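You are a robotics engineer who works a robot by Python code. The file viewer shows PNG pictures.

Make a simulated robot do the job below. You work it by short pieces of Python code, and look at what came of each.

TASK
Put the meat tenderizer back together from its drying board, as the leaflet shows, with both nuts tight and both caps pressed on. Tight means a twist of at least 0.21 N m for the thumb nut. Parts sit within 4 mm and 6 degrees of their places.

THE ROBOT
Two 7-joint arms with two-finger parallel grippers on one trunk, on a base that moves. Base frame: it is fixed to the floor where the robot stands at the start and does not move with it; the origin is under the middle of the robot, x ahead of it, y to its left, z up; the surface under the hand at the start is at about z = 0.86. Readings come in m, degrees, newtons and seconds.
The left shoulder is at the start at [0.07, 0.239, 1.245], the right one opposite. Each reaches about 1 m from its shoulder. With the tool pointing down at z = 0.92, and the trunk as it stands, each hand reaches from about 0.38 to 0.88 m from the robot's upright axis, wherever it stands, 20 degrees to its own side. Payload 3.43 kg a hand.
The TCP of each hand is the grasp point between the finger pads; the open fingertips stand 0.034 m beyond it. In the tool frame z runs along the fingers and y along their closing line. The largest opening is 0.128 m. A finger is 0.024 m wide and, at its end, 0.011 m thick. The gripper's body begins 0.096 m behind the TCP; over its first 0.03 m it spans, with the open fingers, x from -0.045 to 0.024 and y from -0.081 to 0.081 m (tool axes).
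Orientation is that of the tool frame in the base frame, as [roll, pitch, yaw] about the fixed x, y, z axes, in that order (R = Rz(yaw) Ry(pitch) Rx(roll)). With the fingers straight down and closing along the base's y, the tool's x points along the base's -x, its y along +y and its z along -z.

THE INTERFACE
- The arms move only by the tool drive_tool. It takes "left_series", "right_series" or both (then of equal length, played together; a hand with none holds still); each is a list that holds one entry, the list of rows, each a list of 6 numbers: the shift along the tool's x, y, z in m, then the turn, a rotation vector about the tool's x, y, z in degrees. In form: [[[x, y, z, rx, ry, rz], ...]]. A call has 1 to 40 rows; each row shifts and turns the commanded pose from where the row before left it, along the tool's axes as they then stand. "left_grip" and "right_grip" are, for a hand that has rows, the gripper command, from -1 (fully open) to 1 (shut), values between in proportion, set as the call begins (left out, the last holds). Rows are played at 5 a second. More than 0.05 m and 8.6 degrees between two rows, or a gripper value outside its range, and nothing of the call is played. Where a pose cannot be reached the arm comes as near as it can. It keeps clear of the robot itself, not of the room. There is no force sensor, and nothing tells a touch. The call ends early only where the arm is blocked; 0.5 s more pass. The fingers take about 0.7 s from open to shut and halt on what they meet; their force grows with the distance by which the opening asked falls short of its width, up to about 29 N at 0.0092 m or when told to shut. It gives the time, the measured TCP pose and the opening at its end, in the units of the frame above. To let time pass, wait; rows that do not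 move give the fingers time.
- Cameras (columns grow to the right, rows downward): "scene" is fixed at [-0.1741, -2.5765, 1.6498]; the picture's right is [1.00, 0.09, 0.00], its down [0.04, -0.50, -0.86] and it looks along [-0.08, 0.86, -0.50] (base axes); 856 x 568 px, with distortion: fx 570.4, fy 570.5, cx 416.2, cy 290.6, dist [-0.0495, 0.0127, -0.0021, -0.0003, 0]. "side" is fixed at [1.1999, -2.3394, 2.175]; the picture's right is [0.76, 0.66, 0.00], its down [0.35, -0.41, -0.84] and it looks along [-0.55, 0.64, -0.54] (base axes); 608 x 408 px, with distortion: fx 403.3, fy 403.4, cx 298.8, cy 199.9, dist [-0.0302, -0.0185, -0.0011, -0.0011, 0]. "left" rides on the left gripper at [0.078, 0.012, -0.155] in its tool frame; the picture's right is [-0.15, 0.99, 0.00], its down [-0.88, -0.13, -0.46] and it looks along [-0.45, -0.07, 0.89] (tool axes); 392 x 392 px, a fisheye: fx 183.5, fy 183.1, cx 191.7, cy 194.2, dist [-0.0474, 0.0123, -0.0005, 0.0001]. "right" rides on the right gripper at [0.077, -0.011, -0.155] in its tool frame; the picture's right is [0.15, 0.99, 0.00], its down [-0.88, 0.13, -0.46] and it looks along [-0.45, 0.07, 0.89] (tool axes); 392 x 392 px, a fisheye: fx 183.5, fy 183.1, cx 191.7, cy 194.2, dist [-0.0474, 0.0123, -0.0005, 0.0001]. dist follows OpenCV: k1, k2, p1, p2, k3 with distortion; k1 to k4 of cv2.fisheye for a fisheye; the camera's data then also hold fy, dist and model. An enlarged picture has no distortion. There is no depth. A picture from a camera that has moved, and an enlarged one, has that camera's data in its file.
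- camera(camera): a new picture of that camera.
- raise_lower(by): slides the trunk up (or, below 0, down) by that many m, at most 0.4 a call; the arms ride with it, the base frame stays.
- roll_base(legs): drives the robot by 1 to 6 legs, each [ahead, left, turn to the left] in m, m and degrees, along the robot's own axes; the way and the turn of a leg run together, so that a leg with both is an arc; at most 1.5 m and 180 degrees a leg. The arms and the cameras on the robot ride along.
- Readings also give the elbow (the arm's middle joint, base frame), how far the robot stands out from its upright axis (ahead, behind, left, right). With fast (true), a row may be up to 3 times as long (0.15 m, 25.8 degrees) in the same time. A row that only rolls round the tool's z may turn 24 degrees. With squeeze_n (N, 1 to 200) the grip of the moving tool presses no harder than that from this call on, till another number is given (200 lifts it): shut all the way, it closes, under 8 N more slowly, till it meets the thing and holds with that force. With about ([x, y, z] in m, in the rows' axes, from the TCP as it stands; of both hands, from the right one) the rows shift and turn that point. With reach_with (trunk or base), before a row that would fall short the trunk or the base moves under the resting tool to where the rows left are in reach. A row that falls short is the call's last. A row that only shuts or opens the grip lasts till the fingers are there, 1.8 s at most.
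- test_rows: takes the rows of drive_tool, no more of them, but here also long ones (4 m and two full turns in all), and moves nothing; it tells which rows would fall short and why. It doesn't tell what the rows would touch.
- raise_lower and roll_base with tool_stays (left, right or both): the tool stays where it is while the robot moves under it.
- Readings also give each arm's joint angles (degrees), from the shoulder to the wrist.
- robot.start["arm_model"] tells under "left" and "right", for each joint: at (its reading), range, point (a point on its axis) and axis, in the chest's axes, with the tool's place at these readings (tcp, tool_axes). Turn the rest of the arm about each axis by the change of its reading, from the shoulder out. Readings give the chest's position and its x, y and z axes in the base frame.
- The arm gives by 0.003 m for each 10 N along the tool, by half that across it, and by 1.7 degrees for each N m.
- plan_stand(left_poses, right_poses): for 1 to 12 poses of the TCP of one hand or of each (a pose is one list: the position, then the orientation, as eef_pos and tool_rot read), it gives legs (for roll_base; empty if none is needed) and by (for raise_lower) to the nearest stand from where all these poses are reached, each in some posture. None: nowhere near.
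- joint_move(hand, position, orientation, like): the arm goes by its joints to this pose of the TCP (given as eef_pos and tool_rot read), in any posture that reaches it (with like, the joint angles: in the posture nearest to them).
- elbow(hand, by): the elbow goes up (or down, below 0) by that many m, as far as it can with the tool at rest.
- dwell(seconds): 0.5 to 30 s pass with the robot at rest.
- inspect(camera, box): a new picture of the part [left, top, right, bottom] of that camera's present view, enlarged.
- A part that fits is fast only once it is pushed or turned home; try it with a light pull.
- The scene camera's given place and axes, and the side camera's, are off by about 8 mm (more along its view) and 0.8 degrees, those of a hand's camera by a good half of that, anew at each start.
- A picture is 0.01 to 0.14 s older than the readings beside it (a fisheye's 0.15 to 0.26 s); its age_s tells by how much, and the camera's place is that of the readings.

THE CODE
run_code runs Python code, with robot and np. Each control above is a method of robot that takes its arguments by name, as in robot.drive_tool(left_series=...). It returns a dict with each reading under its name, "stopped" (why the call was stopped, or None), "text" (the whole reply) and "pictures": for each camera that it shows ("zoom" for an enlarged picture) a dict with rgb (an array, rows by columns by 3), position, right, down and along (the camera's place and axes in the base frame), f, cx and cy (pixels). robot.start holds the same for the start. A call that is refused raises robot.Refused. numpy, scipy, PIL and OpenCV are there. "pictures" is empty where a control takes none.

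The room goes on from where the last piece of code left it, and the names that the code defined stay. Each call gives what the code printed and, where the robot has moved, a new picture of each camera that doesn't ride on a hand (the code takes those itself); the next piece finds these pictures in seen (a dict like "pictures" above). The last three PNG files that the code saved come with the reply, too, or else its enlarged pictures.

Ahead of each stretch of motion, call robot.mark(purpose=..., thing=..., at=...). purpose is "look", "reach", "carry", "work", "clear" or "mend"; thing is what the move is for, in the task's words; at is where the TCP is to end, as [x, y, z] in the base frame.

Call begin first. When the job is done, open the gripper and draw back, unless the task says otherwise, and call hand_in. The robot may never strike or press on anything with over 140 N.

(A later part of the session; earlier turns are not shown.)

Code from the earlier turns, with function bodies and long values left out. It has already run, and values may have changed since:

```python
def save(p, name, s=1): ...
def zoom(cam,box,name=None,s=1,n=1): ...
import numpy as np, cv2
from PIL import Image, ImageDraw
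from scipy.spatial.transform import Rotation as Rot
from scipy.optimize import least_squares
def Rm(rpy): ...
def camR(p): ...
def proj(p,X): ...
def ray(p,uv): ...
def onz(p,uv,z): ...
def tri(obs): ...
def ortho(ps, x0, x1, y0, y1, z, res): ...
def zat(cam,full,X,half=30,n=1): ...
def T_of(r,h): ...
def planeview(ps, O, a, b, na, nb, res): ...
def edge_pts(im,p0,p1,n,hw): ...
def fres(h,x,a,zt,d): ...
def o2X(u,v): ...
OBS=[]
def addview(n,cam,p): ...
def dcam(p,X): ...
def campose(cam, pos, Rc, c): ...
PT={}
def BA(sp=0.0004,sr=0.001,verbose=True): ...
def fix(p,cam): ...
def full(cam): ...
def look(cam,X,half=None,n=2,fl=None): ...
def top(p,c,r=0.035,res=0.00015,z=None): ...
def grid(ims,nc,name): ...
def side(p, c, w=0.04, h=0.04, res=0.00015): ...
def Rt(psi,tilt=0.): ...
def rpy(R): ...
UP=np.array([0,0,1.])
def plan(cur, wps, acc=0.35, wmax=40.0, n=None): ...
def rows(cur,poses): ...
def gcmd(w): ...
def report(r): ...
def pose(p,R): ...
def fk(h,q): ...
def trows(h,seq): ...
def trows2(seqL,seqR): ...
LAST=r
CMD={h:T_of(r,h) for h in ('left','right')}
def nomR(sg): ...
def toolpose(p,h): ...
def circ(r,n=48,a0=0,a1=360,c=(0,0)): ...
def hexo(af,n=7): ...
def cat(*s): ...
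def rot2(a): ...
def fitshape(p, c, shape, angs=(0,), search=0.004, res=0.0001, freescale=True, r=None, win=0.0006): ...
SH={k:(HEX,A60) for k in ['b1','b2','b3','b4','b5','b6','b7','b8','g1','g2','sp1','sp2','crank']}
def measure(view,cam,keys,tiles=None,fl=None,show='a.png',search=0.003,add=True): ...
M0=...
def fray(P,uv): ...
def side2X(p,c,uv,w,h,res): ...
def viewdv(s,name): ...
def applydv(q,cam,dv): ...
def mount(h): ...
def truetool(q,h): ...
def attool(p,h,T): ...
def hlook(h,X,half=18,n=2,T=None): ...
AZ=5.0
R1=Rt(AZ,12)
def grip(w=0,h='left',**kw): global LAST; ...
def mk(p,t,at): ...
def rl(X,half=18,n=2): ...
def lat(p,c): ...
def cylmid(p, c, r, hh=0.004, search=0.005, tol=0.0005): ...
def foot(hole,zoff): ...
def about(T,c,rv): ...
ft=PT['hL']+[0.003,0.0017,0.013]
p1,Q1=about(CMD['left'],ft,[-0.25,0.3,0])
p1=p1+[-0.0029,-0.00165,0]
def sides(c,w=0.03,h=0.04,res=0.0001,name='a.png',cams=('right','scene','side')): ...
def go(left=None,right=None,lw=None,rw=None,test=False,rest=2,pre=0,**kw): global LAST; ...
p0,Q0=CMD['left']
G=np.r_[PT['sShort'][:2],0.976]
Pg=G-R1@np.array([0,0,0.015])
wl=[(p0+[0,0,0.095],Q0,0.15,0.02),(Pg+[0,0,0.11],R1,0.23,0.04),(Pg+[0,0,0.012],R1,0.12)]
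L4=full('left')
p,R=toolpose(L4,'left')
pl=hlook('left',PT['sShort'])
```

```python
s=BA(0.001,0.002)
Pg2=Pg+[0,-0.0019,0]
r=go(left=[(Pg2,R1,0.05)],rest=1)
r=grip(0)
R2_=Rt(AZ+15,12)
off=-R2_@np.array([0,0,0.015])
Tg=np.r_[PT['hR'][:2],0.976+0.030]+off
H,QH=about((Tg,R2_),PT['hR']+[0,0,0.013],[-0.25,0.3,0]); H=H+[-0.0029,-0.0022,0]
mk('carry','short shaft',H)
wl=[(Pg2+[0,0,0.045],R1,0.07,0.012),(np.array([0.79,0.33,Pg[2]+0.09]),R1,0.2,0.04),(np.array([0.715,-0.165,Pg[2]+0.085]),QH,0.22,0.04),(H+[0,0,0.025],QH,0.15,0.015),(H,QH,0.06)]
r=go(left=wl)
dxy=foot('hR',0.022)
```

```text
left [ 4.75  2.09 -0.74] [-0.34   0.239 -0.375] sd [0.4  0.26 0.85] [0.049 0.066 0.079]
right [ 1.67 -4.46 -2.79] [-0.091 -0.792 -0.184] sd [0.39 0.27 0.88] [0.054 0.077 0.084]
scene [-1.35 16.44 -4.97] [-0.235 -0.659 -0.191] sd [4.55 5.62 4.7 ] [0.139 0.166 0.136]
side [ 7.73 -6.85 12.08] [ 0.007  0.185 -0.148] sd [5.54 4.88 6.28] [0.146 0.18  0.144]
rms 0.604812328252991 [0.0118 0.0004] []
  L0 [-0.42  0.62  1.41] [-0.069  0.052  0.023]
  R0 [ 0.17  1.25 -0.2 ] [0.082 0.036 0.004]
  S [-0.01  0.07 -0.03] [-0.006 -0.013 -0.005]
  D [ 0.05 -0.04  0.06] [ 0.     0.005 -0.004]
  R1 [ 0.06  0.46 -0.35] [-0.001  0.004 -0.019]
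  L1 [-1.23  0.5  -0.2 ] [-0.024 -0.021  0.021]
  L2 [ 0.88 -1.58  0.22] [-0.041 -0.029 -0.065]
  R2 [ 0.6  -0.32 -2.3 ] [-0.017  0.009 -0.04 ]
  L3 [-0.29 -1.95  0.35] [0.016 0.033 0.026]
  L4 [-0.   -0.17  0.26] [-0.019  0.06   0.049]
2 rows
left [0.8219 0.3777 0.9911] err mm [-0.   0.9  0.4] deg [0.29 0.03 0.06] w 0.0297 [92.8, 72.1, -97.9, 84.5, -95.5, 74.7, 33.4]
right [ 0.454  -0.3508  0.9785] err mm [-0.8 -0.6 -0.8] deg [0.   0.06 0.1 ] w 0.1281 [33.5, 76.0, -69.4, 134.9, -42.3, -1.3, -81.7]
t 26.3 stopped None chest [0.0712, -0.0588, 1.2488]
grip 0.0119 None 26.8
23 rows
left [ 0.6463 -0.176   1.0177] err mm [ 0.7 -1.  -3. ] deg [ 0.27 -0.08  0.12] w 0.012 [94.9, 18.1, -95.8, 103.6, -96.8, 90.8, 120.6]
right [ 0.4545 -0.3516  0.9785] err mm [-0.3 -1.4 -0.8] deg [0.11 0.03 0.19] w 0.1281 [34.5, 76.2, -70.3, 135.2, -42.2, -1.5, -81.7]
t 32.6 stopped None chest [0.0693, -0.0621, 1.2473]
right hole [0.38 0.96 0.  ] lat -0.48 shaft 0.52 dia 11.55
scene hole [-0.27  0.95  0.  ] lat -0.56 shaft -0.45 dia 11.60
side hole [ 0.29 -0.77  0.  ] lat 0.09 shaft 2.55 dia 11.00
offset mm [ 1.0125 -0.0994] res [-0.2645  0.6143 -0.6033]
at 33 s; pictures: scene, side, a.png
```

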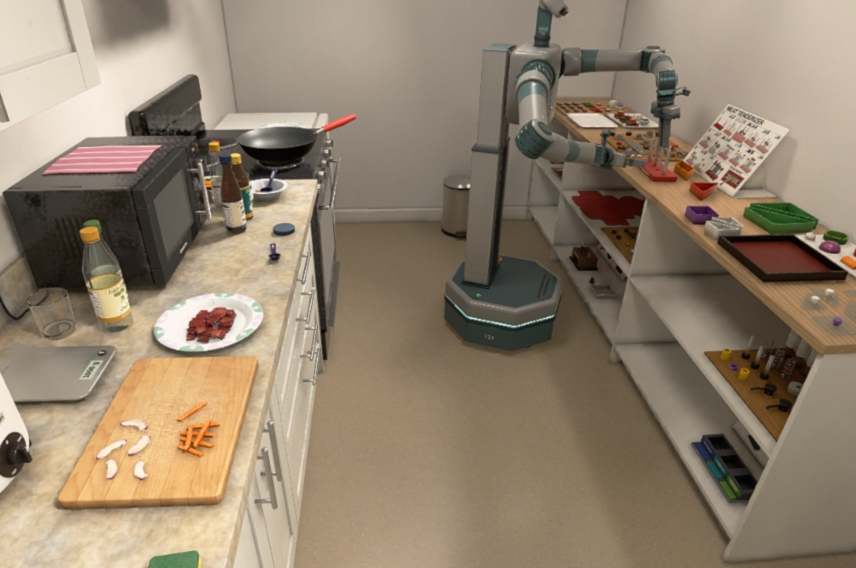

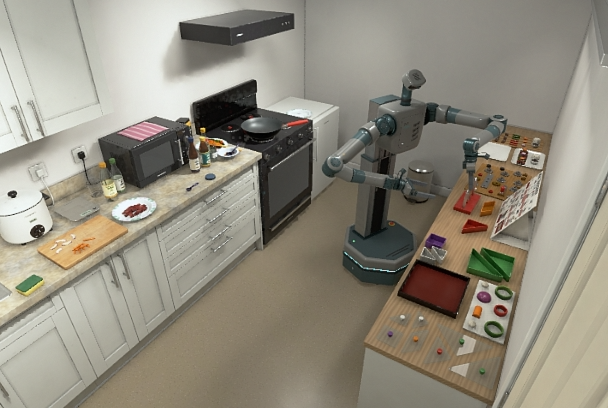

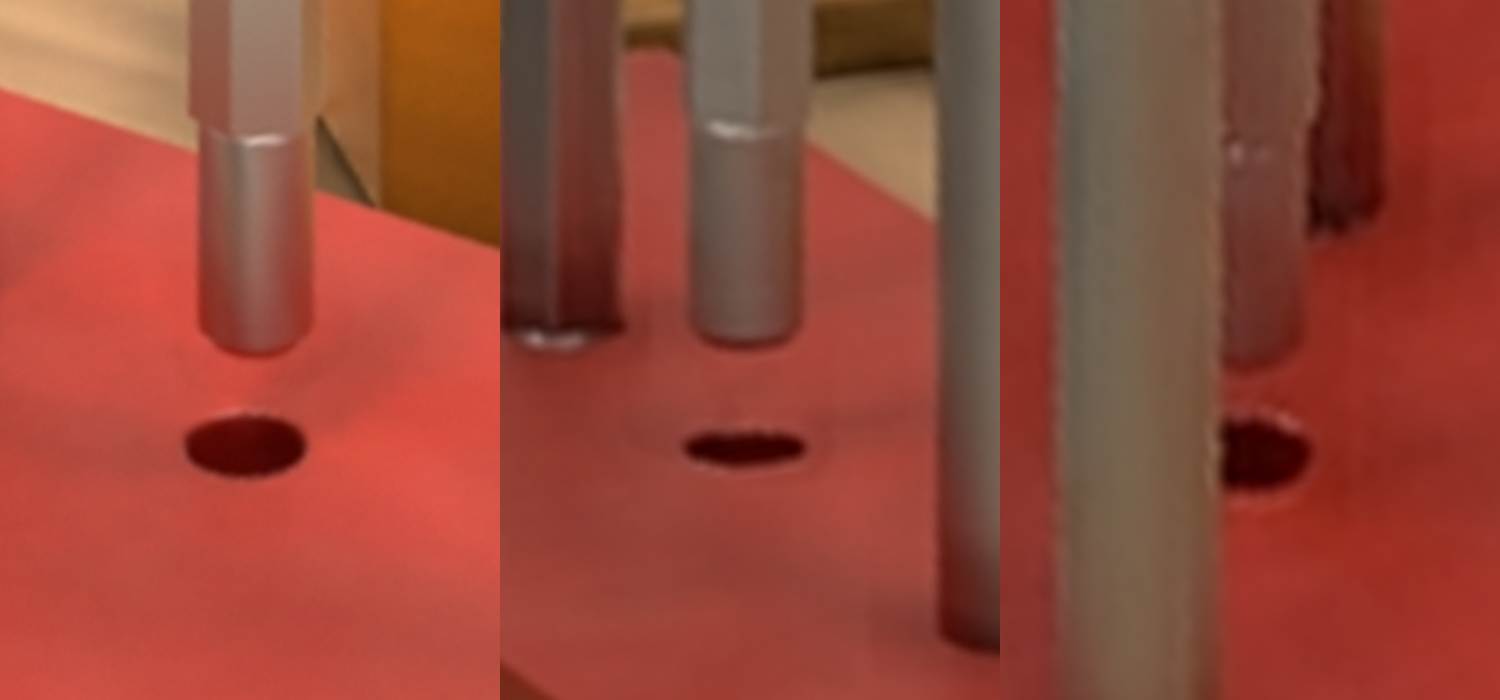

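```python
p1,Q1=CMD['left']; p1=p1+[0.00035,0.00175,0]
mk('carry','short shaft',p1-[0,0,0.0328])
r=go(left=[(p1-[0,0,0.004],Q1,0.02),(p1-[0,0,0.015],Q1,0.02),(p1-[0,0,0.0328],Q1,0.03)])
sides(PT['hR']+[0,0,0.075],0.04,0.1,0.00016,cams=('right','scene'))
```

```text
7 rows
left [ 0.6471 -0.1735  0.9845] err mm [ 1.1 -0.2 -3.4] deg [-0.22 -0.15  0.12] w 0.0119 [93.0, 18.4, -98.2, 104.1, -99.5, 88.0, 121.5]
right [ 0.4533 -0.353   0.9791] err mm [-1.5 -2.8 -0.2] deg [0.2  0.12 0.17] w 0.1281 [35.7, 76.5, -71.4, 135.5, -41.8, -1.7, -81.5]
t 34.8 stopped None chest [0.0699, -0.061, 1.2453]
at 35 s; pictures: scene, side, a.png
```

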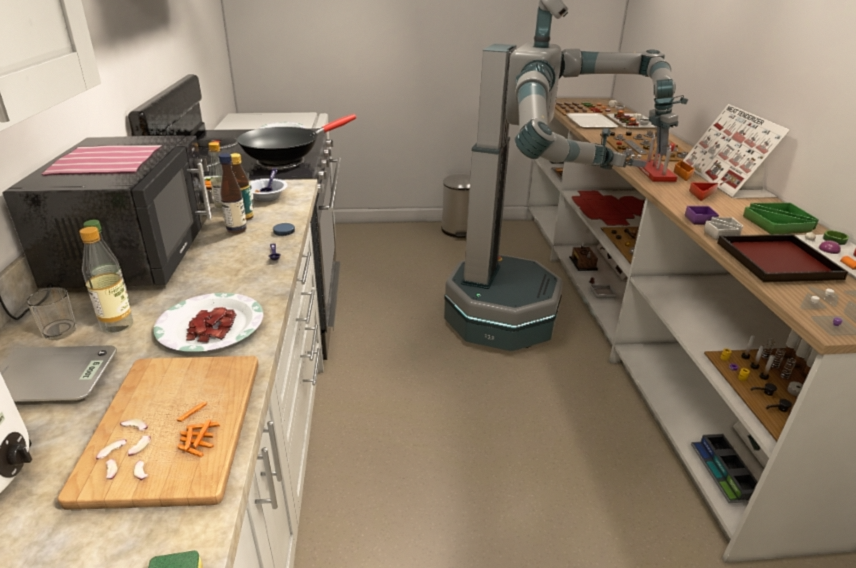

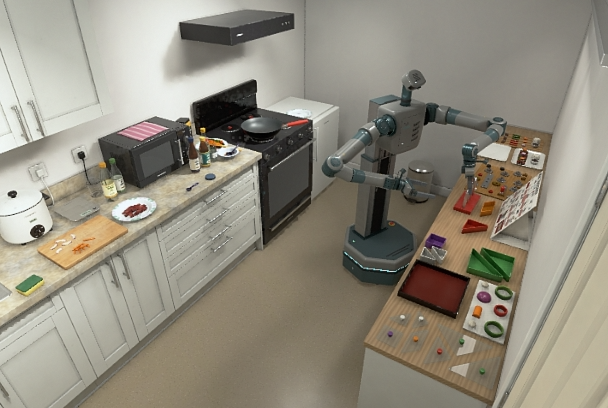

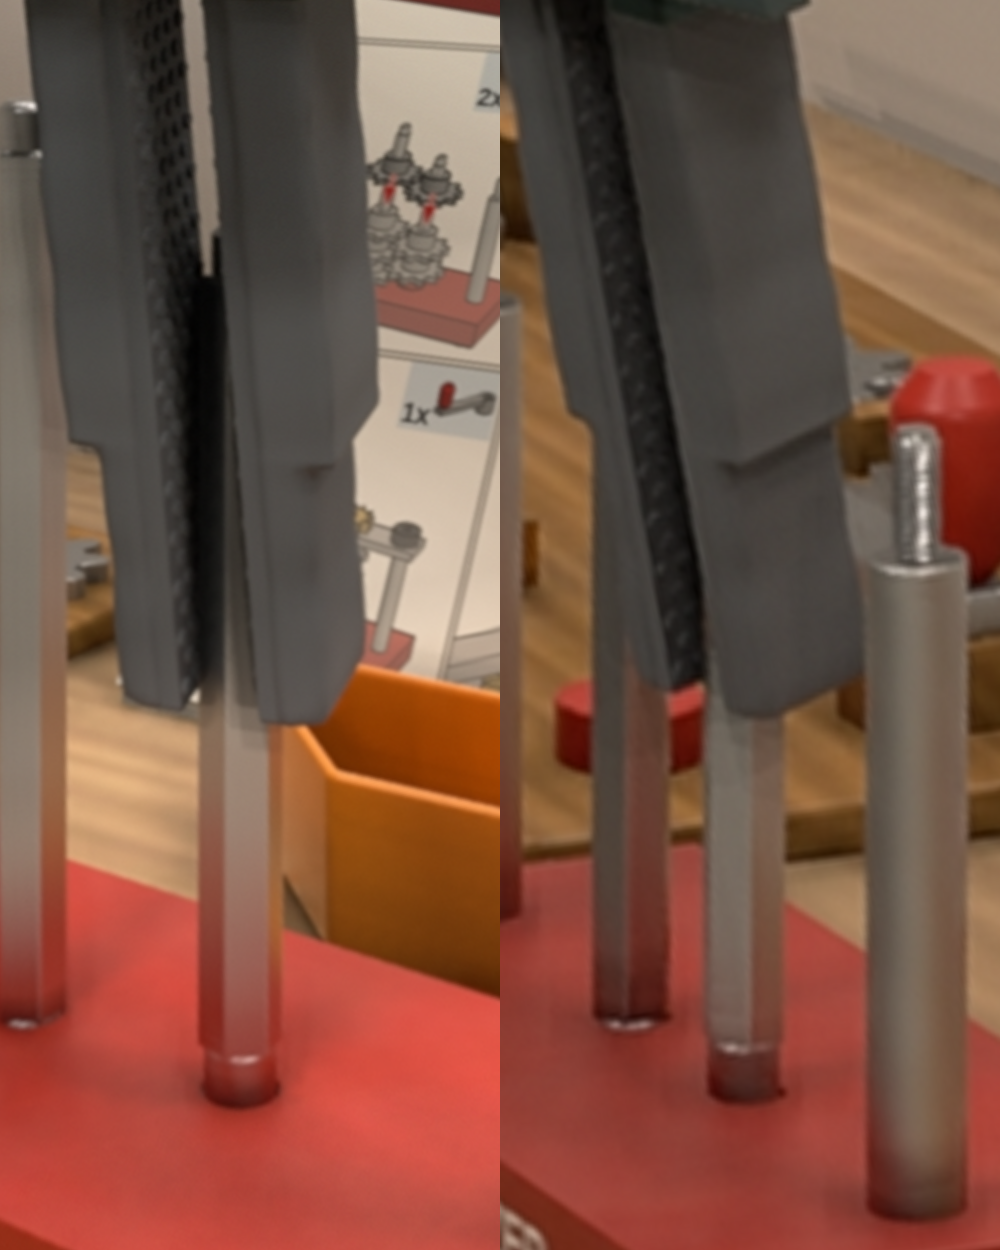

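```python
p1,Q1=CMD['left']
mk('carry','short shaft',p1-[0,0,0.0074])
r=go(left=[(p1-[0,0,0.0074],Q1,0.015)])
sides(PT['hR']+[0,0,0.075],0.04,0.1,0.00016,cams=('right','scene'))
```

```text
3 rows
left [ 0.6471 -0.174   0.9779] err mm [ 1.1 -0.7 -2.6] deg [ 0.06 -0.05  0.08] w 0.012 [92.4, 18.3, -98.5, 103.8, -100.0, 87.7, 121.4]
right [ 0.4544 -0.3534  0.9788] err mm [-0.4 -3.2 -0.5] deg [0.16 0.22 0.07] w 0.1281 [35.8, 76.4, -71.4, 135.4, -41.8, -1.7, -81.6]
t 35.8 stopped None chest [0.0702, -0.0611, 1.2455]
at 36 s; pictures: scene, side, a.png
```

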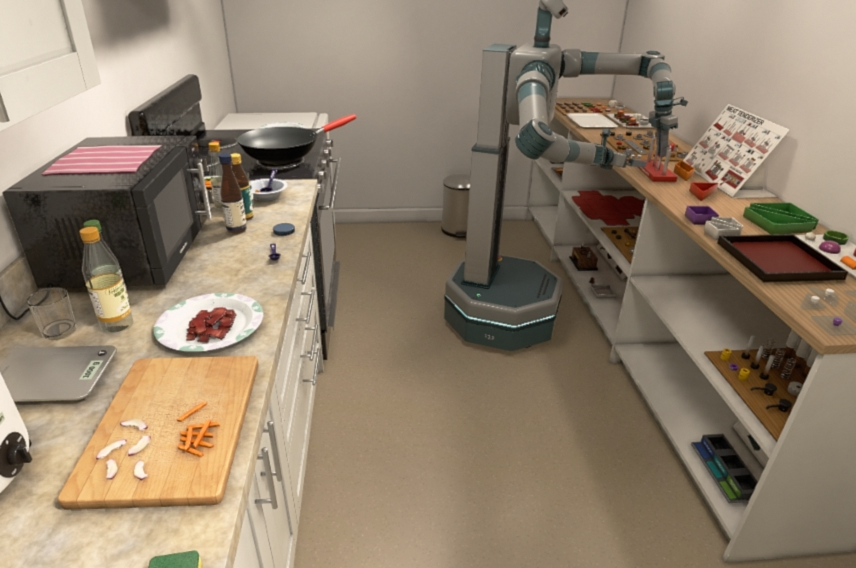

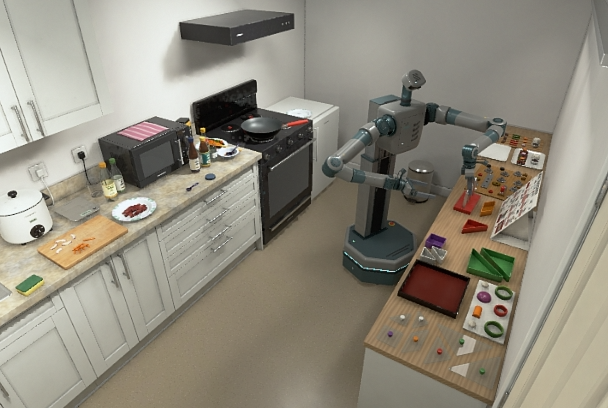

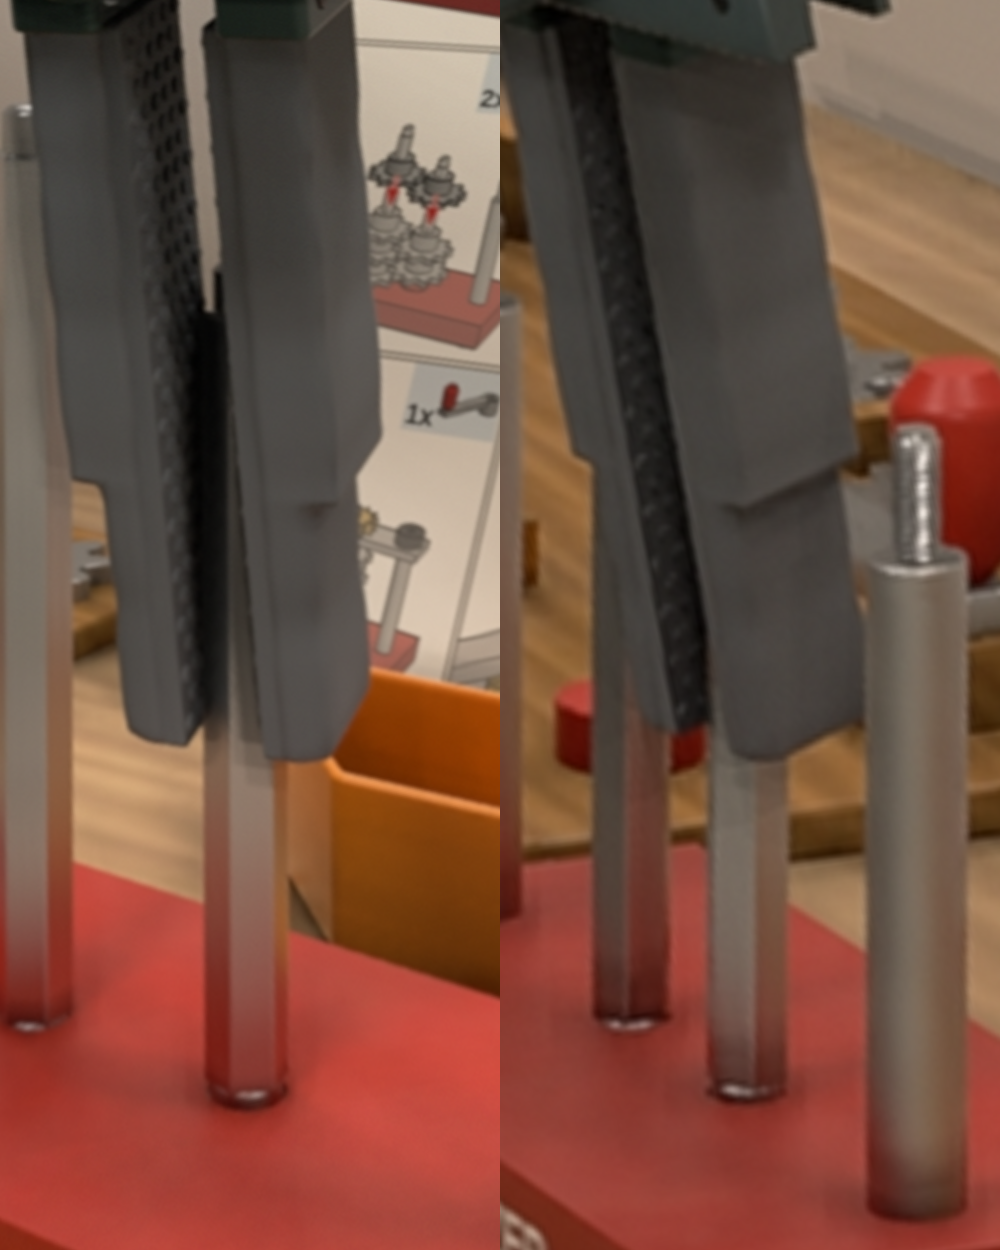

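```python
p1,Q1=CMD['left']
r=go(left=[(p1-[0,0,0.0014],Q1,0.015)],rest=0)
p0,Q0=CMD['left']; mk('clear','short shaft',p0+[0,0,0.11])
r=grip(0.022)
TAU=24.; ZB=0.8688
def gpose(c,zlow,psi,tau=TAU,u=0.009):
    # tool pose with the part's axis u beyond the TCP and the fingers' low corner at zlow
    R=Rt(psi,tau);t=np.radians(tau);a=np.radians(psi)
    return np.array([c[0]-u*np.cos(a),c[1]-u*np.sin(a),zlow+0.012*np.sin(t)+0.034*np.cos(t)]),R
def posefit(obs,T0,Rprior=None,sp=0.002,sr=0.003):
    # obs: (X world, direction in camera, sigma)
    t,Rc=mount('left');R0=T0[1] if Rprior is None else Rprior
    def rs(x):
        R=Rot.from_rotvec(x[3:]).as_matrix()@R0;p=T0[0]+x[:3]+R@t;e=[]
        for X,d,sg in obs:
            v=(X-p)@(R@Rc);e.append((v/np.linalg.norm(v)-d)/sg)
        return np.r_[np.concatenate(e),x[:3]/sp,x[3:]/sr]
    so=least_squares(rs,np.zeros(6),loss='soft_l1',x_scale=1e-3);sd=np.sqrt(np.diag(np.linalg.inv(so.jac.T@so.jac)))
    return (T0[0]+so.x[:3],Rot.from_rotvec(so.x[3:]).as_matrix()@R0),sd,np.abs(so.fun[:-6]).max()
GONE=set(); NV=[5]
def locate(keys=None,show='b.png',maxd=0.42,search=0.004):
    T0=CMD['left'];fl=full('left');Tr=toolpose(fl,'left');cam=attool(fl,'left',T0);obs=[];vis=[];used=[];raw=None
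    name='L%d'%NV[0];NV[0]+=1
    for k in keys or [k for k in SH if k not in GONE]:
        v=PT[k]-cam['position'];d=v@camR(cam)/np.linalg.norm(v);uv=proj(cam,PT[k])
        if np.linalg.norm(v)>maxd or d[2]<0.62 or uv[1]>250 or -v[2]/np.linalg.norm(v)<0.6: continue
        p=hlook('left',PT[k],20,1);f=fitshape(p,PT[k],SH[k][0],SH[k][1],search=search,r=0.013)
        if f['inl']>0.8 and abs(f['scale']-1.005)<0.035:
            obs.append((PT[k],dcam(p,f['c']),0.0006));used.append(k);vis.append(f['vis']);OBS.append((name,k,obs[-1][1],0.0003))
    if len(obs)==0: print('nothing seen'); return T0
    addview(name,'left',fl)
    T,sd,mx=posefit(obs,T0,Tr[1],sr=0.002)
    print('locate',used,'true-cmd',((T[0]-T0[0])*1e3).round(2),Rot.from_matrix(T[1]@T0[1].T).as_rotvec(degrees=True).round(2),'sd',(sd[:3]*1e3).round(2),'max',round(mx,1),'| read',((Tr[0]-T0[0])*1e3).round(1))
    if show: grid(vis,7,show)
    return T
def corr(Tdes,Ttrue):
    dR=Tdes[1]@Ttrue[1].T; return CMD['left'][0]+Tdes[0]-Ttrue[0],dR@CMD['left'][1]
ALPHA={k:M0[k]['ang']%60 for k in M0}; ALPHA['b8']=29.8
psi=AZ+(ALPHA['sp1']-50)
Pg,Qg=gpose(PT['sp1'],ZB+0.0018,psi)
mk('reach','red spacer',Pg)
Hh=Pg+[0,0,0.022]
wl=[(p0+[0,0,0.115],Q0,0.15,0.02),(np.array([0.60,0.03,1.09]),Rt(psi,20),0.22,0.06),(Hh+[0,0,0.04],Qg,0.2,0.03),(Hh,Qg,0.1)]
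r=go(left=wl[:1],rest=0,test=True)
```

```text
1 rows
left [ 0.647  -0.1724  0.977 ] err mm [ 1.   0.9 -2.1] deg [ 0.06 -0.05  0.08] w 0.012 [92.3, 18.3, -98.5, 103.8, -100.1, 87.6, 121.4]
right [ 0.4544 -0.3534  0.9788] err mm [-0.4 -3.2 -0.5] deg [0.16 0.22 0.07] w 0.1281 [35.8, 76.4, -71.5, 135.4, -41.8, -1.7, -81.6]
t 36.4 stopped None chest [0.0702, -0.0611, 1.2455]
grip 0.0216 None 37.0
6 rows
every row is in reach
at 37 s; pictures: scene, side
```

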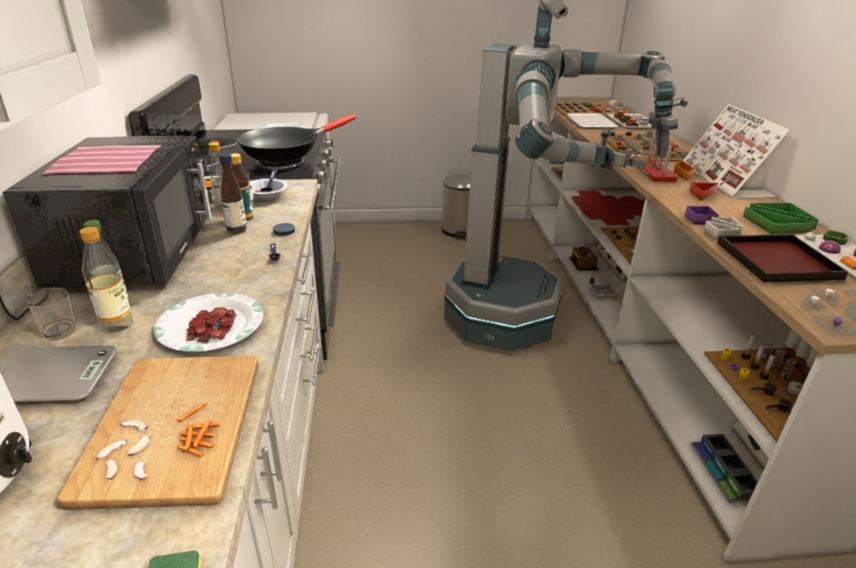

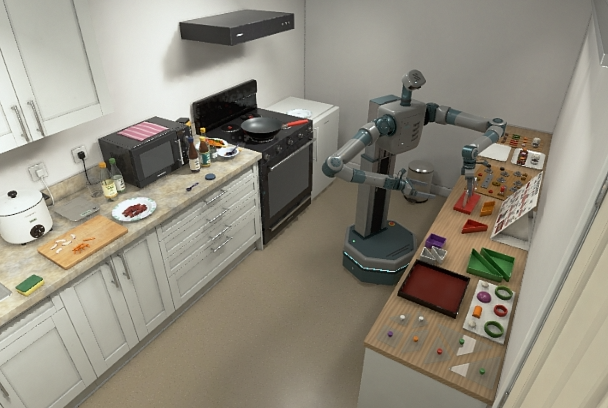

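```python
def back(d=0.06,up=0.05):
    p0,Q0=CMD['left'];x=Q0[:,0].copy();x[2]=0;x/=np.linalg.norm(x);return p0-x*d+UP*up,Q0
B,QB=back(0.06,0.05)
mk('clear','short shaft',B)
r=go(left=[(B,QB,0.15)],rest=0)
mk('reach','red spacer',Pg)
wl=[(np.array([0.575,0.05,1.02]),Qg,0.22,0.08),(Hh+[0,0,0.04],Qg,0.2,0.03),(Hh,Qg,0.1)]
r=go(left=wl,lw=0.040)
T=locate()
sides((PT['hR']+PT['hL'])/2+[0,0,0.075],0.05,0.1,0.00016,cams=('right','scene'))
c=PT['sp1']+[0,0,0.02]
grid([side(look('scene',c,n=4),c,0.04,0.04,0.0001),top(hlook('left',PT['sp1'],26,T=T),PT['sp1'],0.04,0.0001)],2,'c.png')
```

```text
5 rows
left [ 0.5903 -0.1948  1.0262] err mm [ 0.7 -1.  -2.9] deg [ 0.4  -0.14  0.14] w 0.0216 [96.0, 14.4, -95.1, 109.4, -94.8, 92.5, 129.8]
right [ 0.4545 -0.3532  0.9787] err mm [-0.3 -3.  -0.6] deg [0.16 0.22 0.17] w 0.1281 [35.8, 76.4, -71.5, 135.4, -41.8, -1.7, -81.6]
t 38.7 stopped None chest [0.07, -0.0608, 1.2455]
15 rows
left [0.5773 0.0444 1.0142] err mm [   2.8 -201.6   85.7] deg [ 0.47 -0.04  0.21] w 0.0397 [99.7, 46.2, -104.0, 144.5, -112.4, 93.4, 121.5]
right [ 0.4549 -0.3533  0.9787] err mm [ 0.1 -3.1 -0.6] deg [0.11 0.31 0.16] w 0.1281 [37.6, 76.7, -72.8, 135.7, -41.3, -1.8, -81.4]
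t 40.8 stopped None chest [0.0701, -0.0615, 1.2397]
nothing seen
at 41 s; pictures: scene, side, a.png, c.png
```

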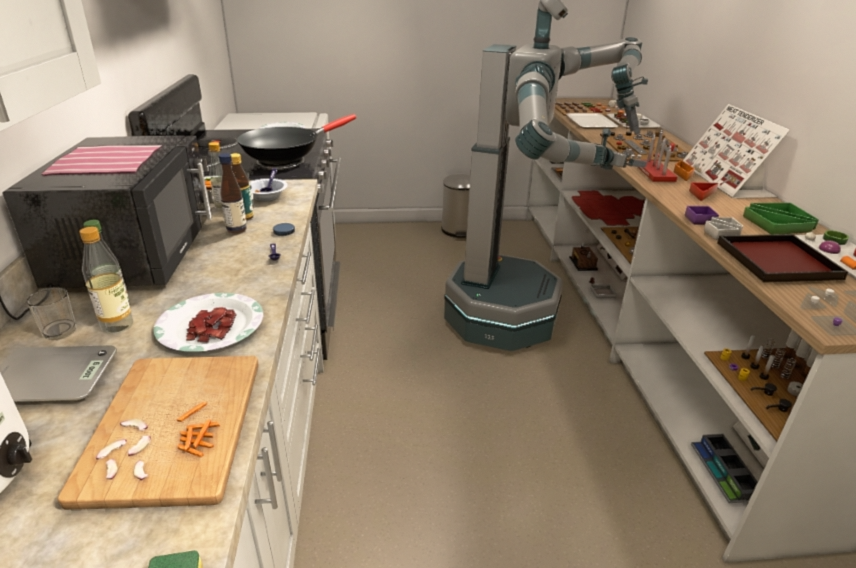

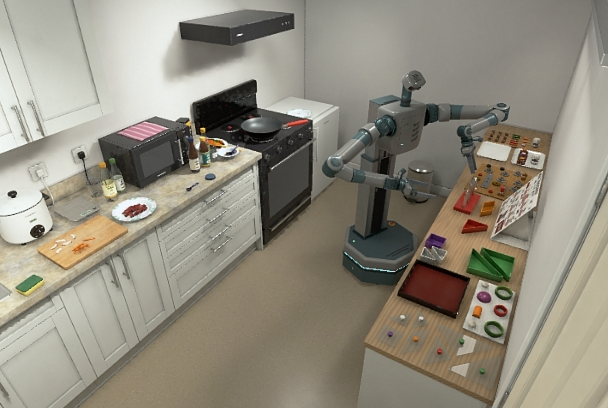

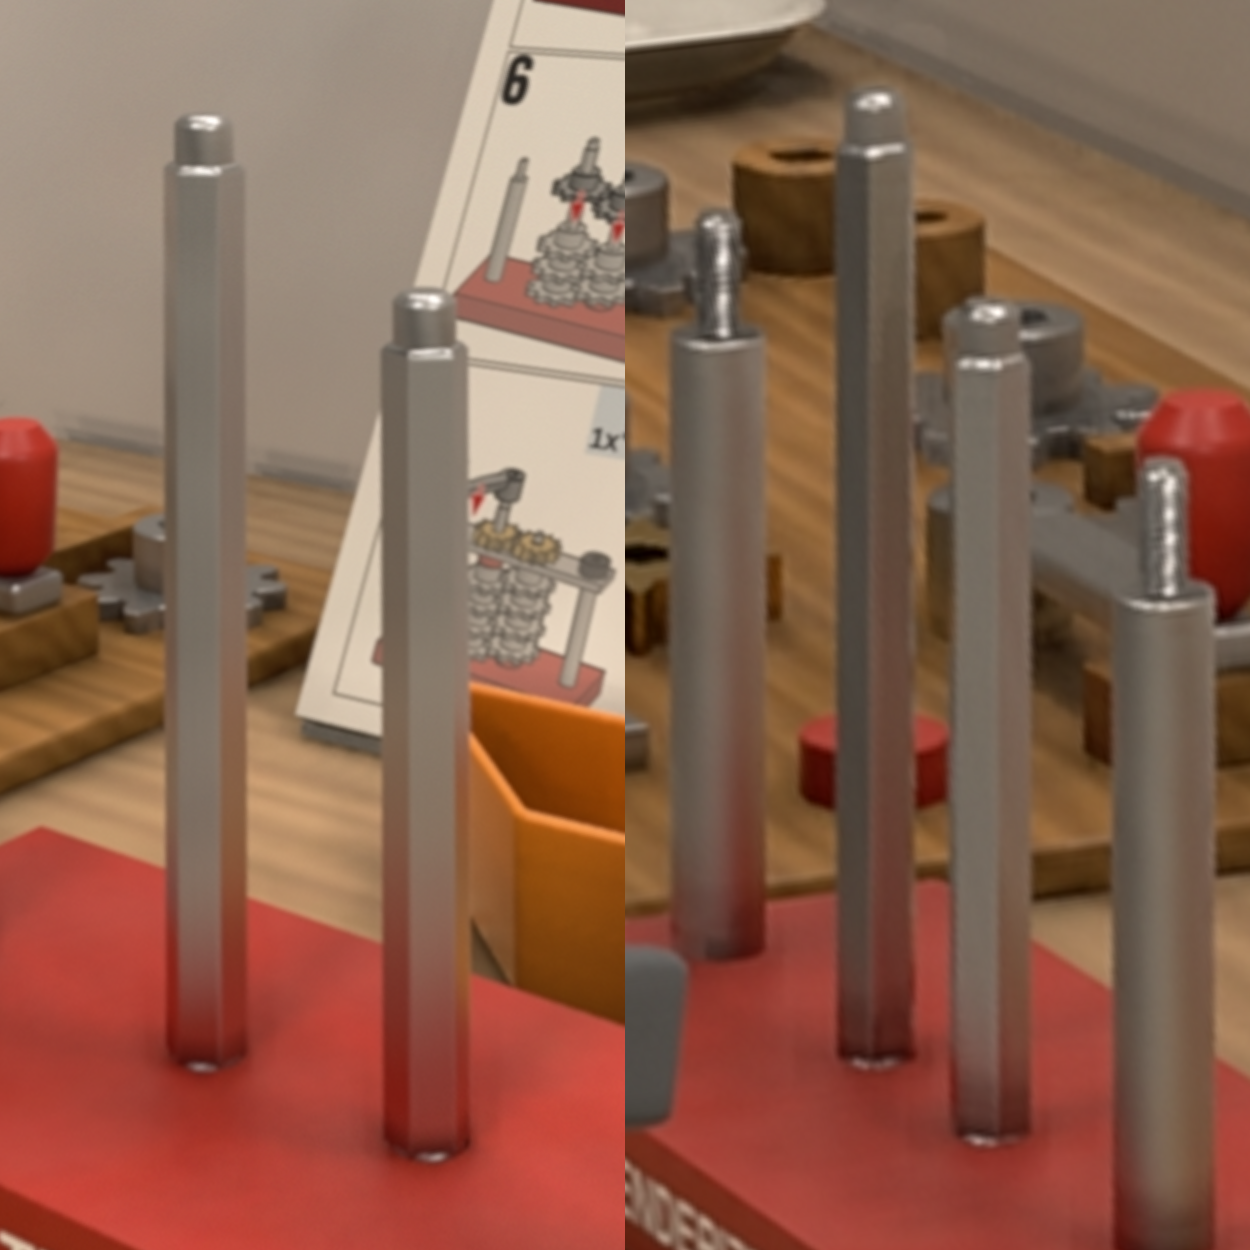

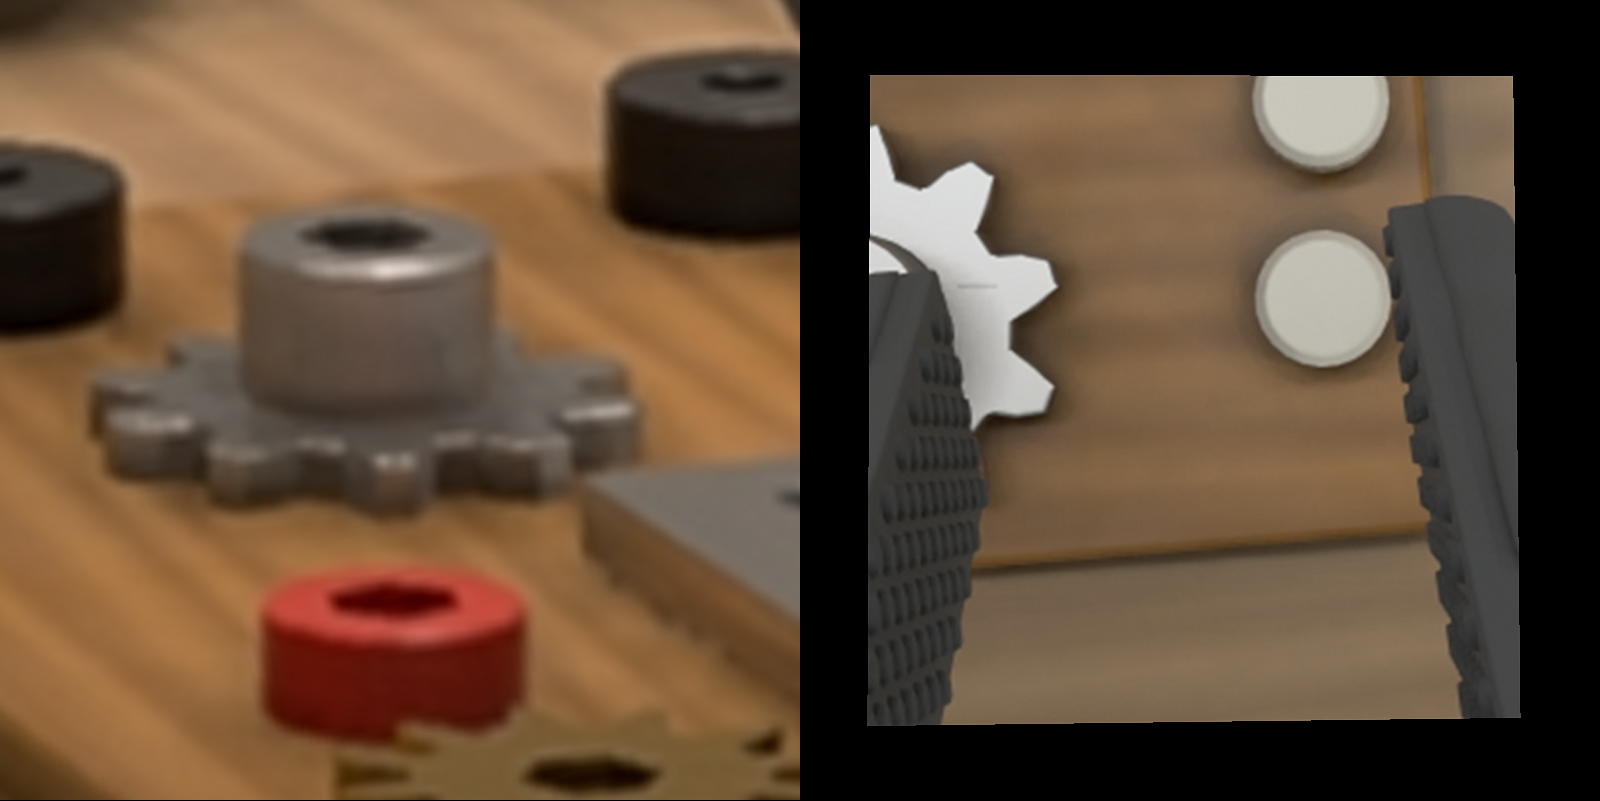

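```python
print(LAST['text'])
planned=plan((B,QB),wl)
pc=toolpose(full('left'),'left'); print(pc[0],[np.round(q[0],4) for q in planned[5:10]])
CMDsave=dict(CMD); CMD['left']=pc
def chain(dz):
    D=np.array([0,0,-dz]);out=[]
    tests={'sp1':[gpose(PT['sp1'],ZB,8)],'b1':[gpose(PT['b1'],ZB+.008,-9)],'b4':[gpose(PT['b4'],ZB+.008,73)],'b2':[gpose(PT['b2'],ZB+.008,-79)],'b8':[gpose(PT['b8'],ZB+.008,0)],'b3':[gpose(PT['b3'],ZB+.008,12)],
      'Rtop':[gpose(PT['hR'],1.07,5),gpose(PT['hR'],0.89,5)],'Ltop':[gpose(PT['hL'],1.07,5),gpose(PT['hL'],0.89,5)],'way':[(np.array([0.59,0.1,1.09]),Rt(5,24))],'way2':[(np.array([0.58,-0.1,1.0]),Rt(5,24)),(np.array([0.58,0.1,0.99]),Rt(5,24))],
      'nut':[(PT['postR']+[0,0,0.03],Rt(0)),(PT['postR']+[0,0,0.03],Rt(-120))],'g1':[gpose(PT['g1'],ZB,-85)]}
    for k,seq in tests.items():
        t=trows2([(pc[0]+D,pc[1])]+[(p+D,R) for p,R in seq],[(CMD['right'][0]+D,CMD['right'][1])])
        print(dz,k,t[:150])
chain(0.12);chain(0.18)
```

```text
t: 40.8
left_eef_pos: [0.5773, 0.0444, 1.0142]
left_tool_rot: [-179.5, -24.1, 7.7]
left_gripper_width: 0.0397
left_joint angles: [99.7, 46.2, -104.0, 144.5, -112.4, 93.4, 121.5]
left_elbow: [0.5769, 0.3498, 1.2893]
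left hand out of reach, approached as far as the arm can: row 8 (row 8: joint 4 at its end (1 is at the shoulder); short by 0.039 m and 0.0 degrees)
right_eef_pos: [0.4549, -0.3533, 0.9787]
right_tool_rot: [-179.9, -75.1, 44.8]
right_gripper_width: 0.1281
right_joint angles: [37.6, 76.7, -72.8, 135.7, -41.3, -1.8, -81.4]
right_elbow: [0.0485, -0.7293, 1.1467]
left joints allow a turn about the tool's z of: [310.0, -50.0]
trunk travel left (down, up): [-0.726, 0.214]
robot x, y, heading: [0.0665, -0.0588, -14.6]
stands out: [0.534, 0.299, 0.601, 0.726]
chest position: [0.0701, -0.0615, 1.2397]
chest axes: [[0.9662, -0.2579, -0.0032], [0.2579, 0.9662, 0.0011], [0.0028, -0.0019, 1.0]]
[0.577  0.0453 1.013 ] [array([0.5779, 0.0044, 1.0209]), array([0.5762, 0.0465, 1.0161]), array([0.5753, 0.0847, 1.0095]), array([0.5748, 0.1225, 1.0009]), array([0.5747, 0.16  , 0.9911])]
0.12 sp1 every row is in reach
0.12 b1 every row is in reach
0.12 b4 every row is in reach
0.12 b2 every row is in reach
0.12 b8 every row is in reach
0.12 b3 every row is in reach
0.12 Rtop every row is in reach
0.12 Ltop every row is in reach
0.12 way every row is in reach
0.12 way2 every row is in reach
0.12 nut every row is in reach
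0.12 g1 every row is in reach
0.18 sp1 every row is in reach
0.18 b1 every row is in reach
0.18 b4 every row is in reach
0.18 b2 every row is in reach
0.18 b8 every row is in reach
0.18 b3 every row is in reach
0.18 Rtop every row is in reach
0.18 Ltop every row is in reach
0.18 way every row is in reach
0.18 way2 every row is in reach
0.18 nut every row is in reach
0.18 g1 every row is in reach
at 41 s; pictures: scene, side
```

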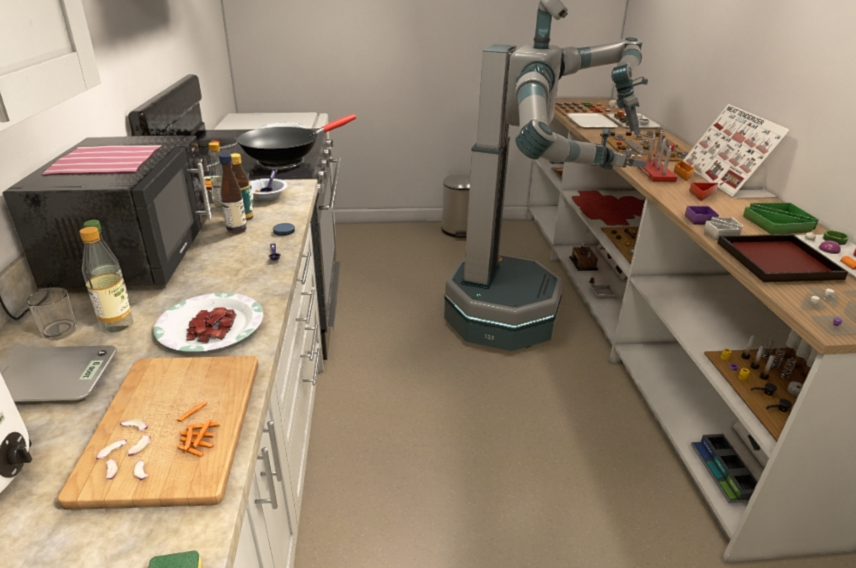

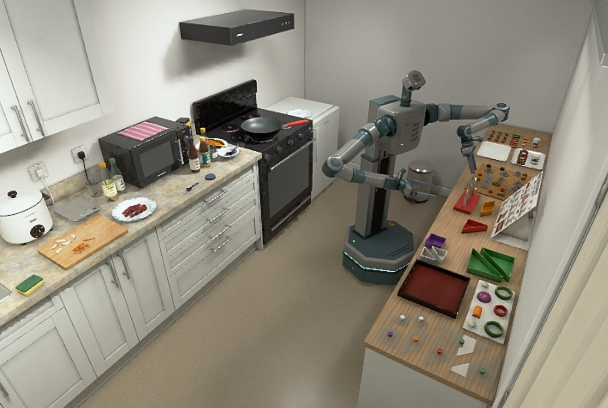

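```python
def go(left=None,right=None,lw=None,rw=None,test=False,rest=2,pre=0,**kw):
    global LAST
    pk={k:kw.pop(k) for k in ('acc','wmax') if k in kw}
    W={h:w for h,w in (('left',left),('right',right)) if w is not None}
    n=max(len(plan(CMD[h],w,**pk)) for h,w in W.items())
    PS={h:plan(CMD[h],w,n=n,**pk) for h,w in W.items()}
    a={h+'_series':[[[0.]*6]*pre+rows(CMD[h],PS[h])+[[0.]*6]*rest] for h in W}
    t=robot.test_rows(**a)['text']
    if test: print(n,'rows',t); return
    if 'every row is in reach' not in t: raise RuntimeError(t)
    if lw is not None: a['left_grip']=gcmd(lw)
    if rw is not None: a['right_grip']=gcmd(rw)
    r=robot.drive_tool(**a,**kw)
    for h in W: CMD[h]=PS[h][-1]
    LAST=r; print(n,'rows',end=' '); report(r,W)
    if r['stopped'] or 'out of reach' in r['text']: print(r['text']); raise RuntimeError('short')
    return r
def report(r,hs=('left','right')):
    for h in hs:
        p,R=T_of(r,h);e=Rot.from_matrix(R@CMD[h][1].T).as_rotvec(degrees=True)
        print(h,p,'err',((p-CMD[h][0])*1e3).round(1),e.round(2),'w',r[h+'_gripper_width'],[int(v) for v in r[h+'_joint angles']],'t',r['t'],'cz',r['chest position'][2])
mk('reach','red spacer',Pg)
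r=robot.raise_lower(by=0.15,tool_stays='both'); print(r['text'])
for h in ('left','right'):
    a=toolpose(full(h),h);b=T_of(r,h);CMD[h]=((a[0]+b[0])/2,Rot.from_matrix([a[1],b[1]]).mean().as_matrix())
wl=[(Hh+[0,0,0.04],Qg,0.2,0.04),(Hh,Qg,0.1)]
r=go(left=wl)
T=locate()
c=PT['sp1']+[0,0,0.02]
grid([side(look('scene',c,n=4),c,0.04,0.04,0.0001),top(hlook('left',PT['sp1'],30,T=T),PT['sp1'],0.04,0.0001)],2,'c.png')
```

```text
t: 43.9
left_eef_pos: [0.5782, 0.0438, 1.0119]
left_tool_rot: [-179.5, -24.1, 7.7]
left_gripper_width: 0.0397
left_joint angles: [82.2, 43.9, -114.6, 137.7, -136.9, 88.4, 124.5]
left_elbow: [0.5798, 0.3358, 1.3319]
right_eef_pos: [0.4539, -0.3523, 0.9773]
right_tool_rot: [179.8, -75.2, 45.1]
right_gripper_width: 0.1281
right_joint angles: [1.7, 59.7, -43.4, 117.3, -43.4, 12.2, -97.8]
right_elbow: [0.0065, -0.665, 1.1581]
trunk travel left (down, up): [-0.871, 0.069]
robot x, y, heading: [0.0665, -0.0588, -14.6]
stands out: [0.534, 0.299, 0.595, 0.685]
chest position: [0.0697, -0.0611, 1.3903]
chest axes: [[0.9662, -0.2578, -0.0028], [0.2578, 0.9662, 0.0005], [0.0025, -0.0012, 1.0]]
9 rows left [0.5749 0.2457 0.9299] err [ 0.4 -0.3  1.4] [-0.07  0.5   0.3 ] w 0.0397 [72, 74, -120, 131, -156, 64, 105] t 46.8 cz 1.3934
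locate ['b1', 'b2', 'b4', 'b5', 'b6', 'b7', 'g1', 'g2', 'sp1', 'sp2', 'crank', 'ph2', 'ph3', 'ph1', 'ph4', 'nutA'] true-cmd [-0.5   0.26  1.84] [-0.07  0.43  0.26] sd [0.07 0.11 0.15] max 0.7 | read [-0.7  0.6  0.8]
at 47 s; pictures: scene, side, b.png, c.png
```

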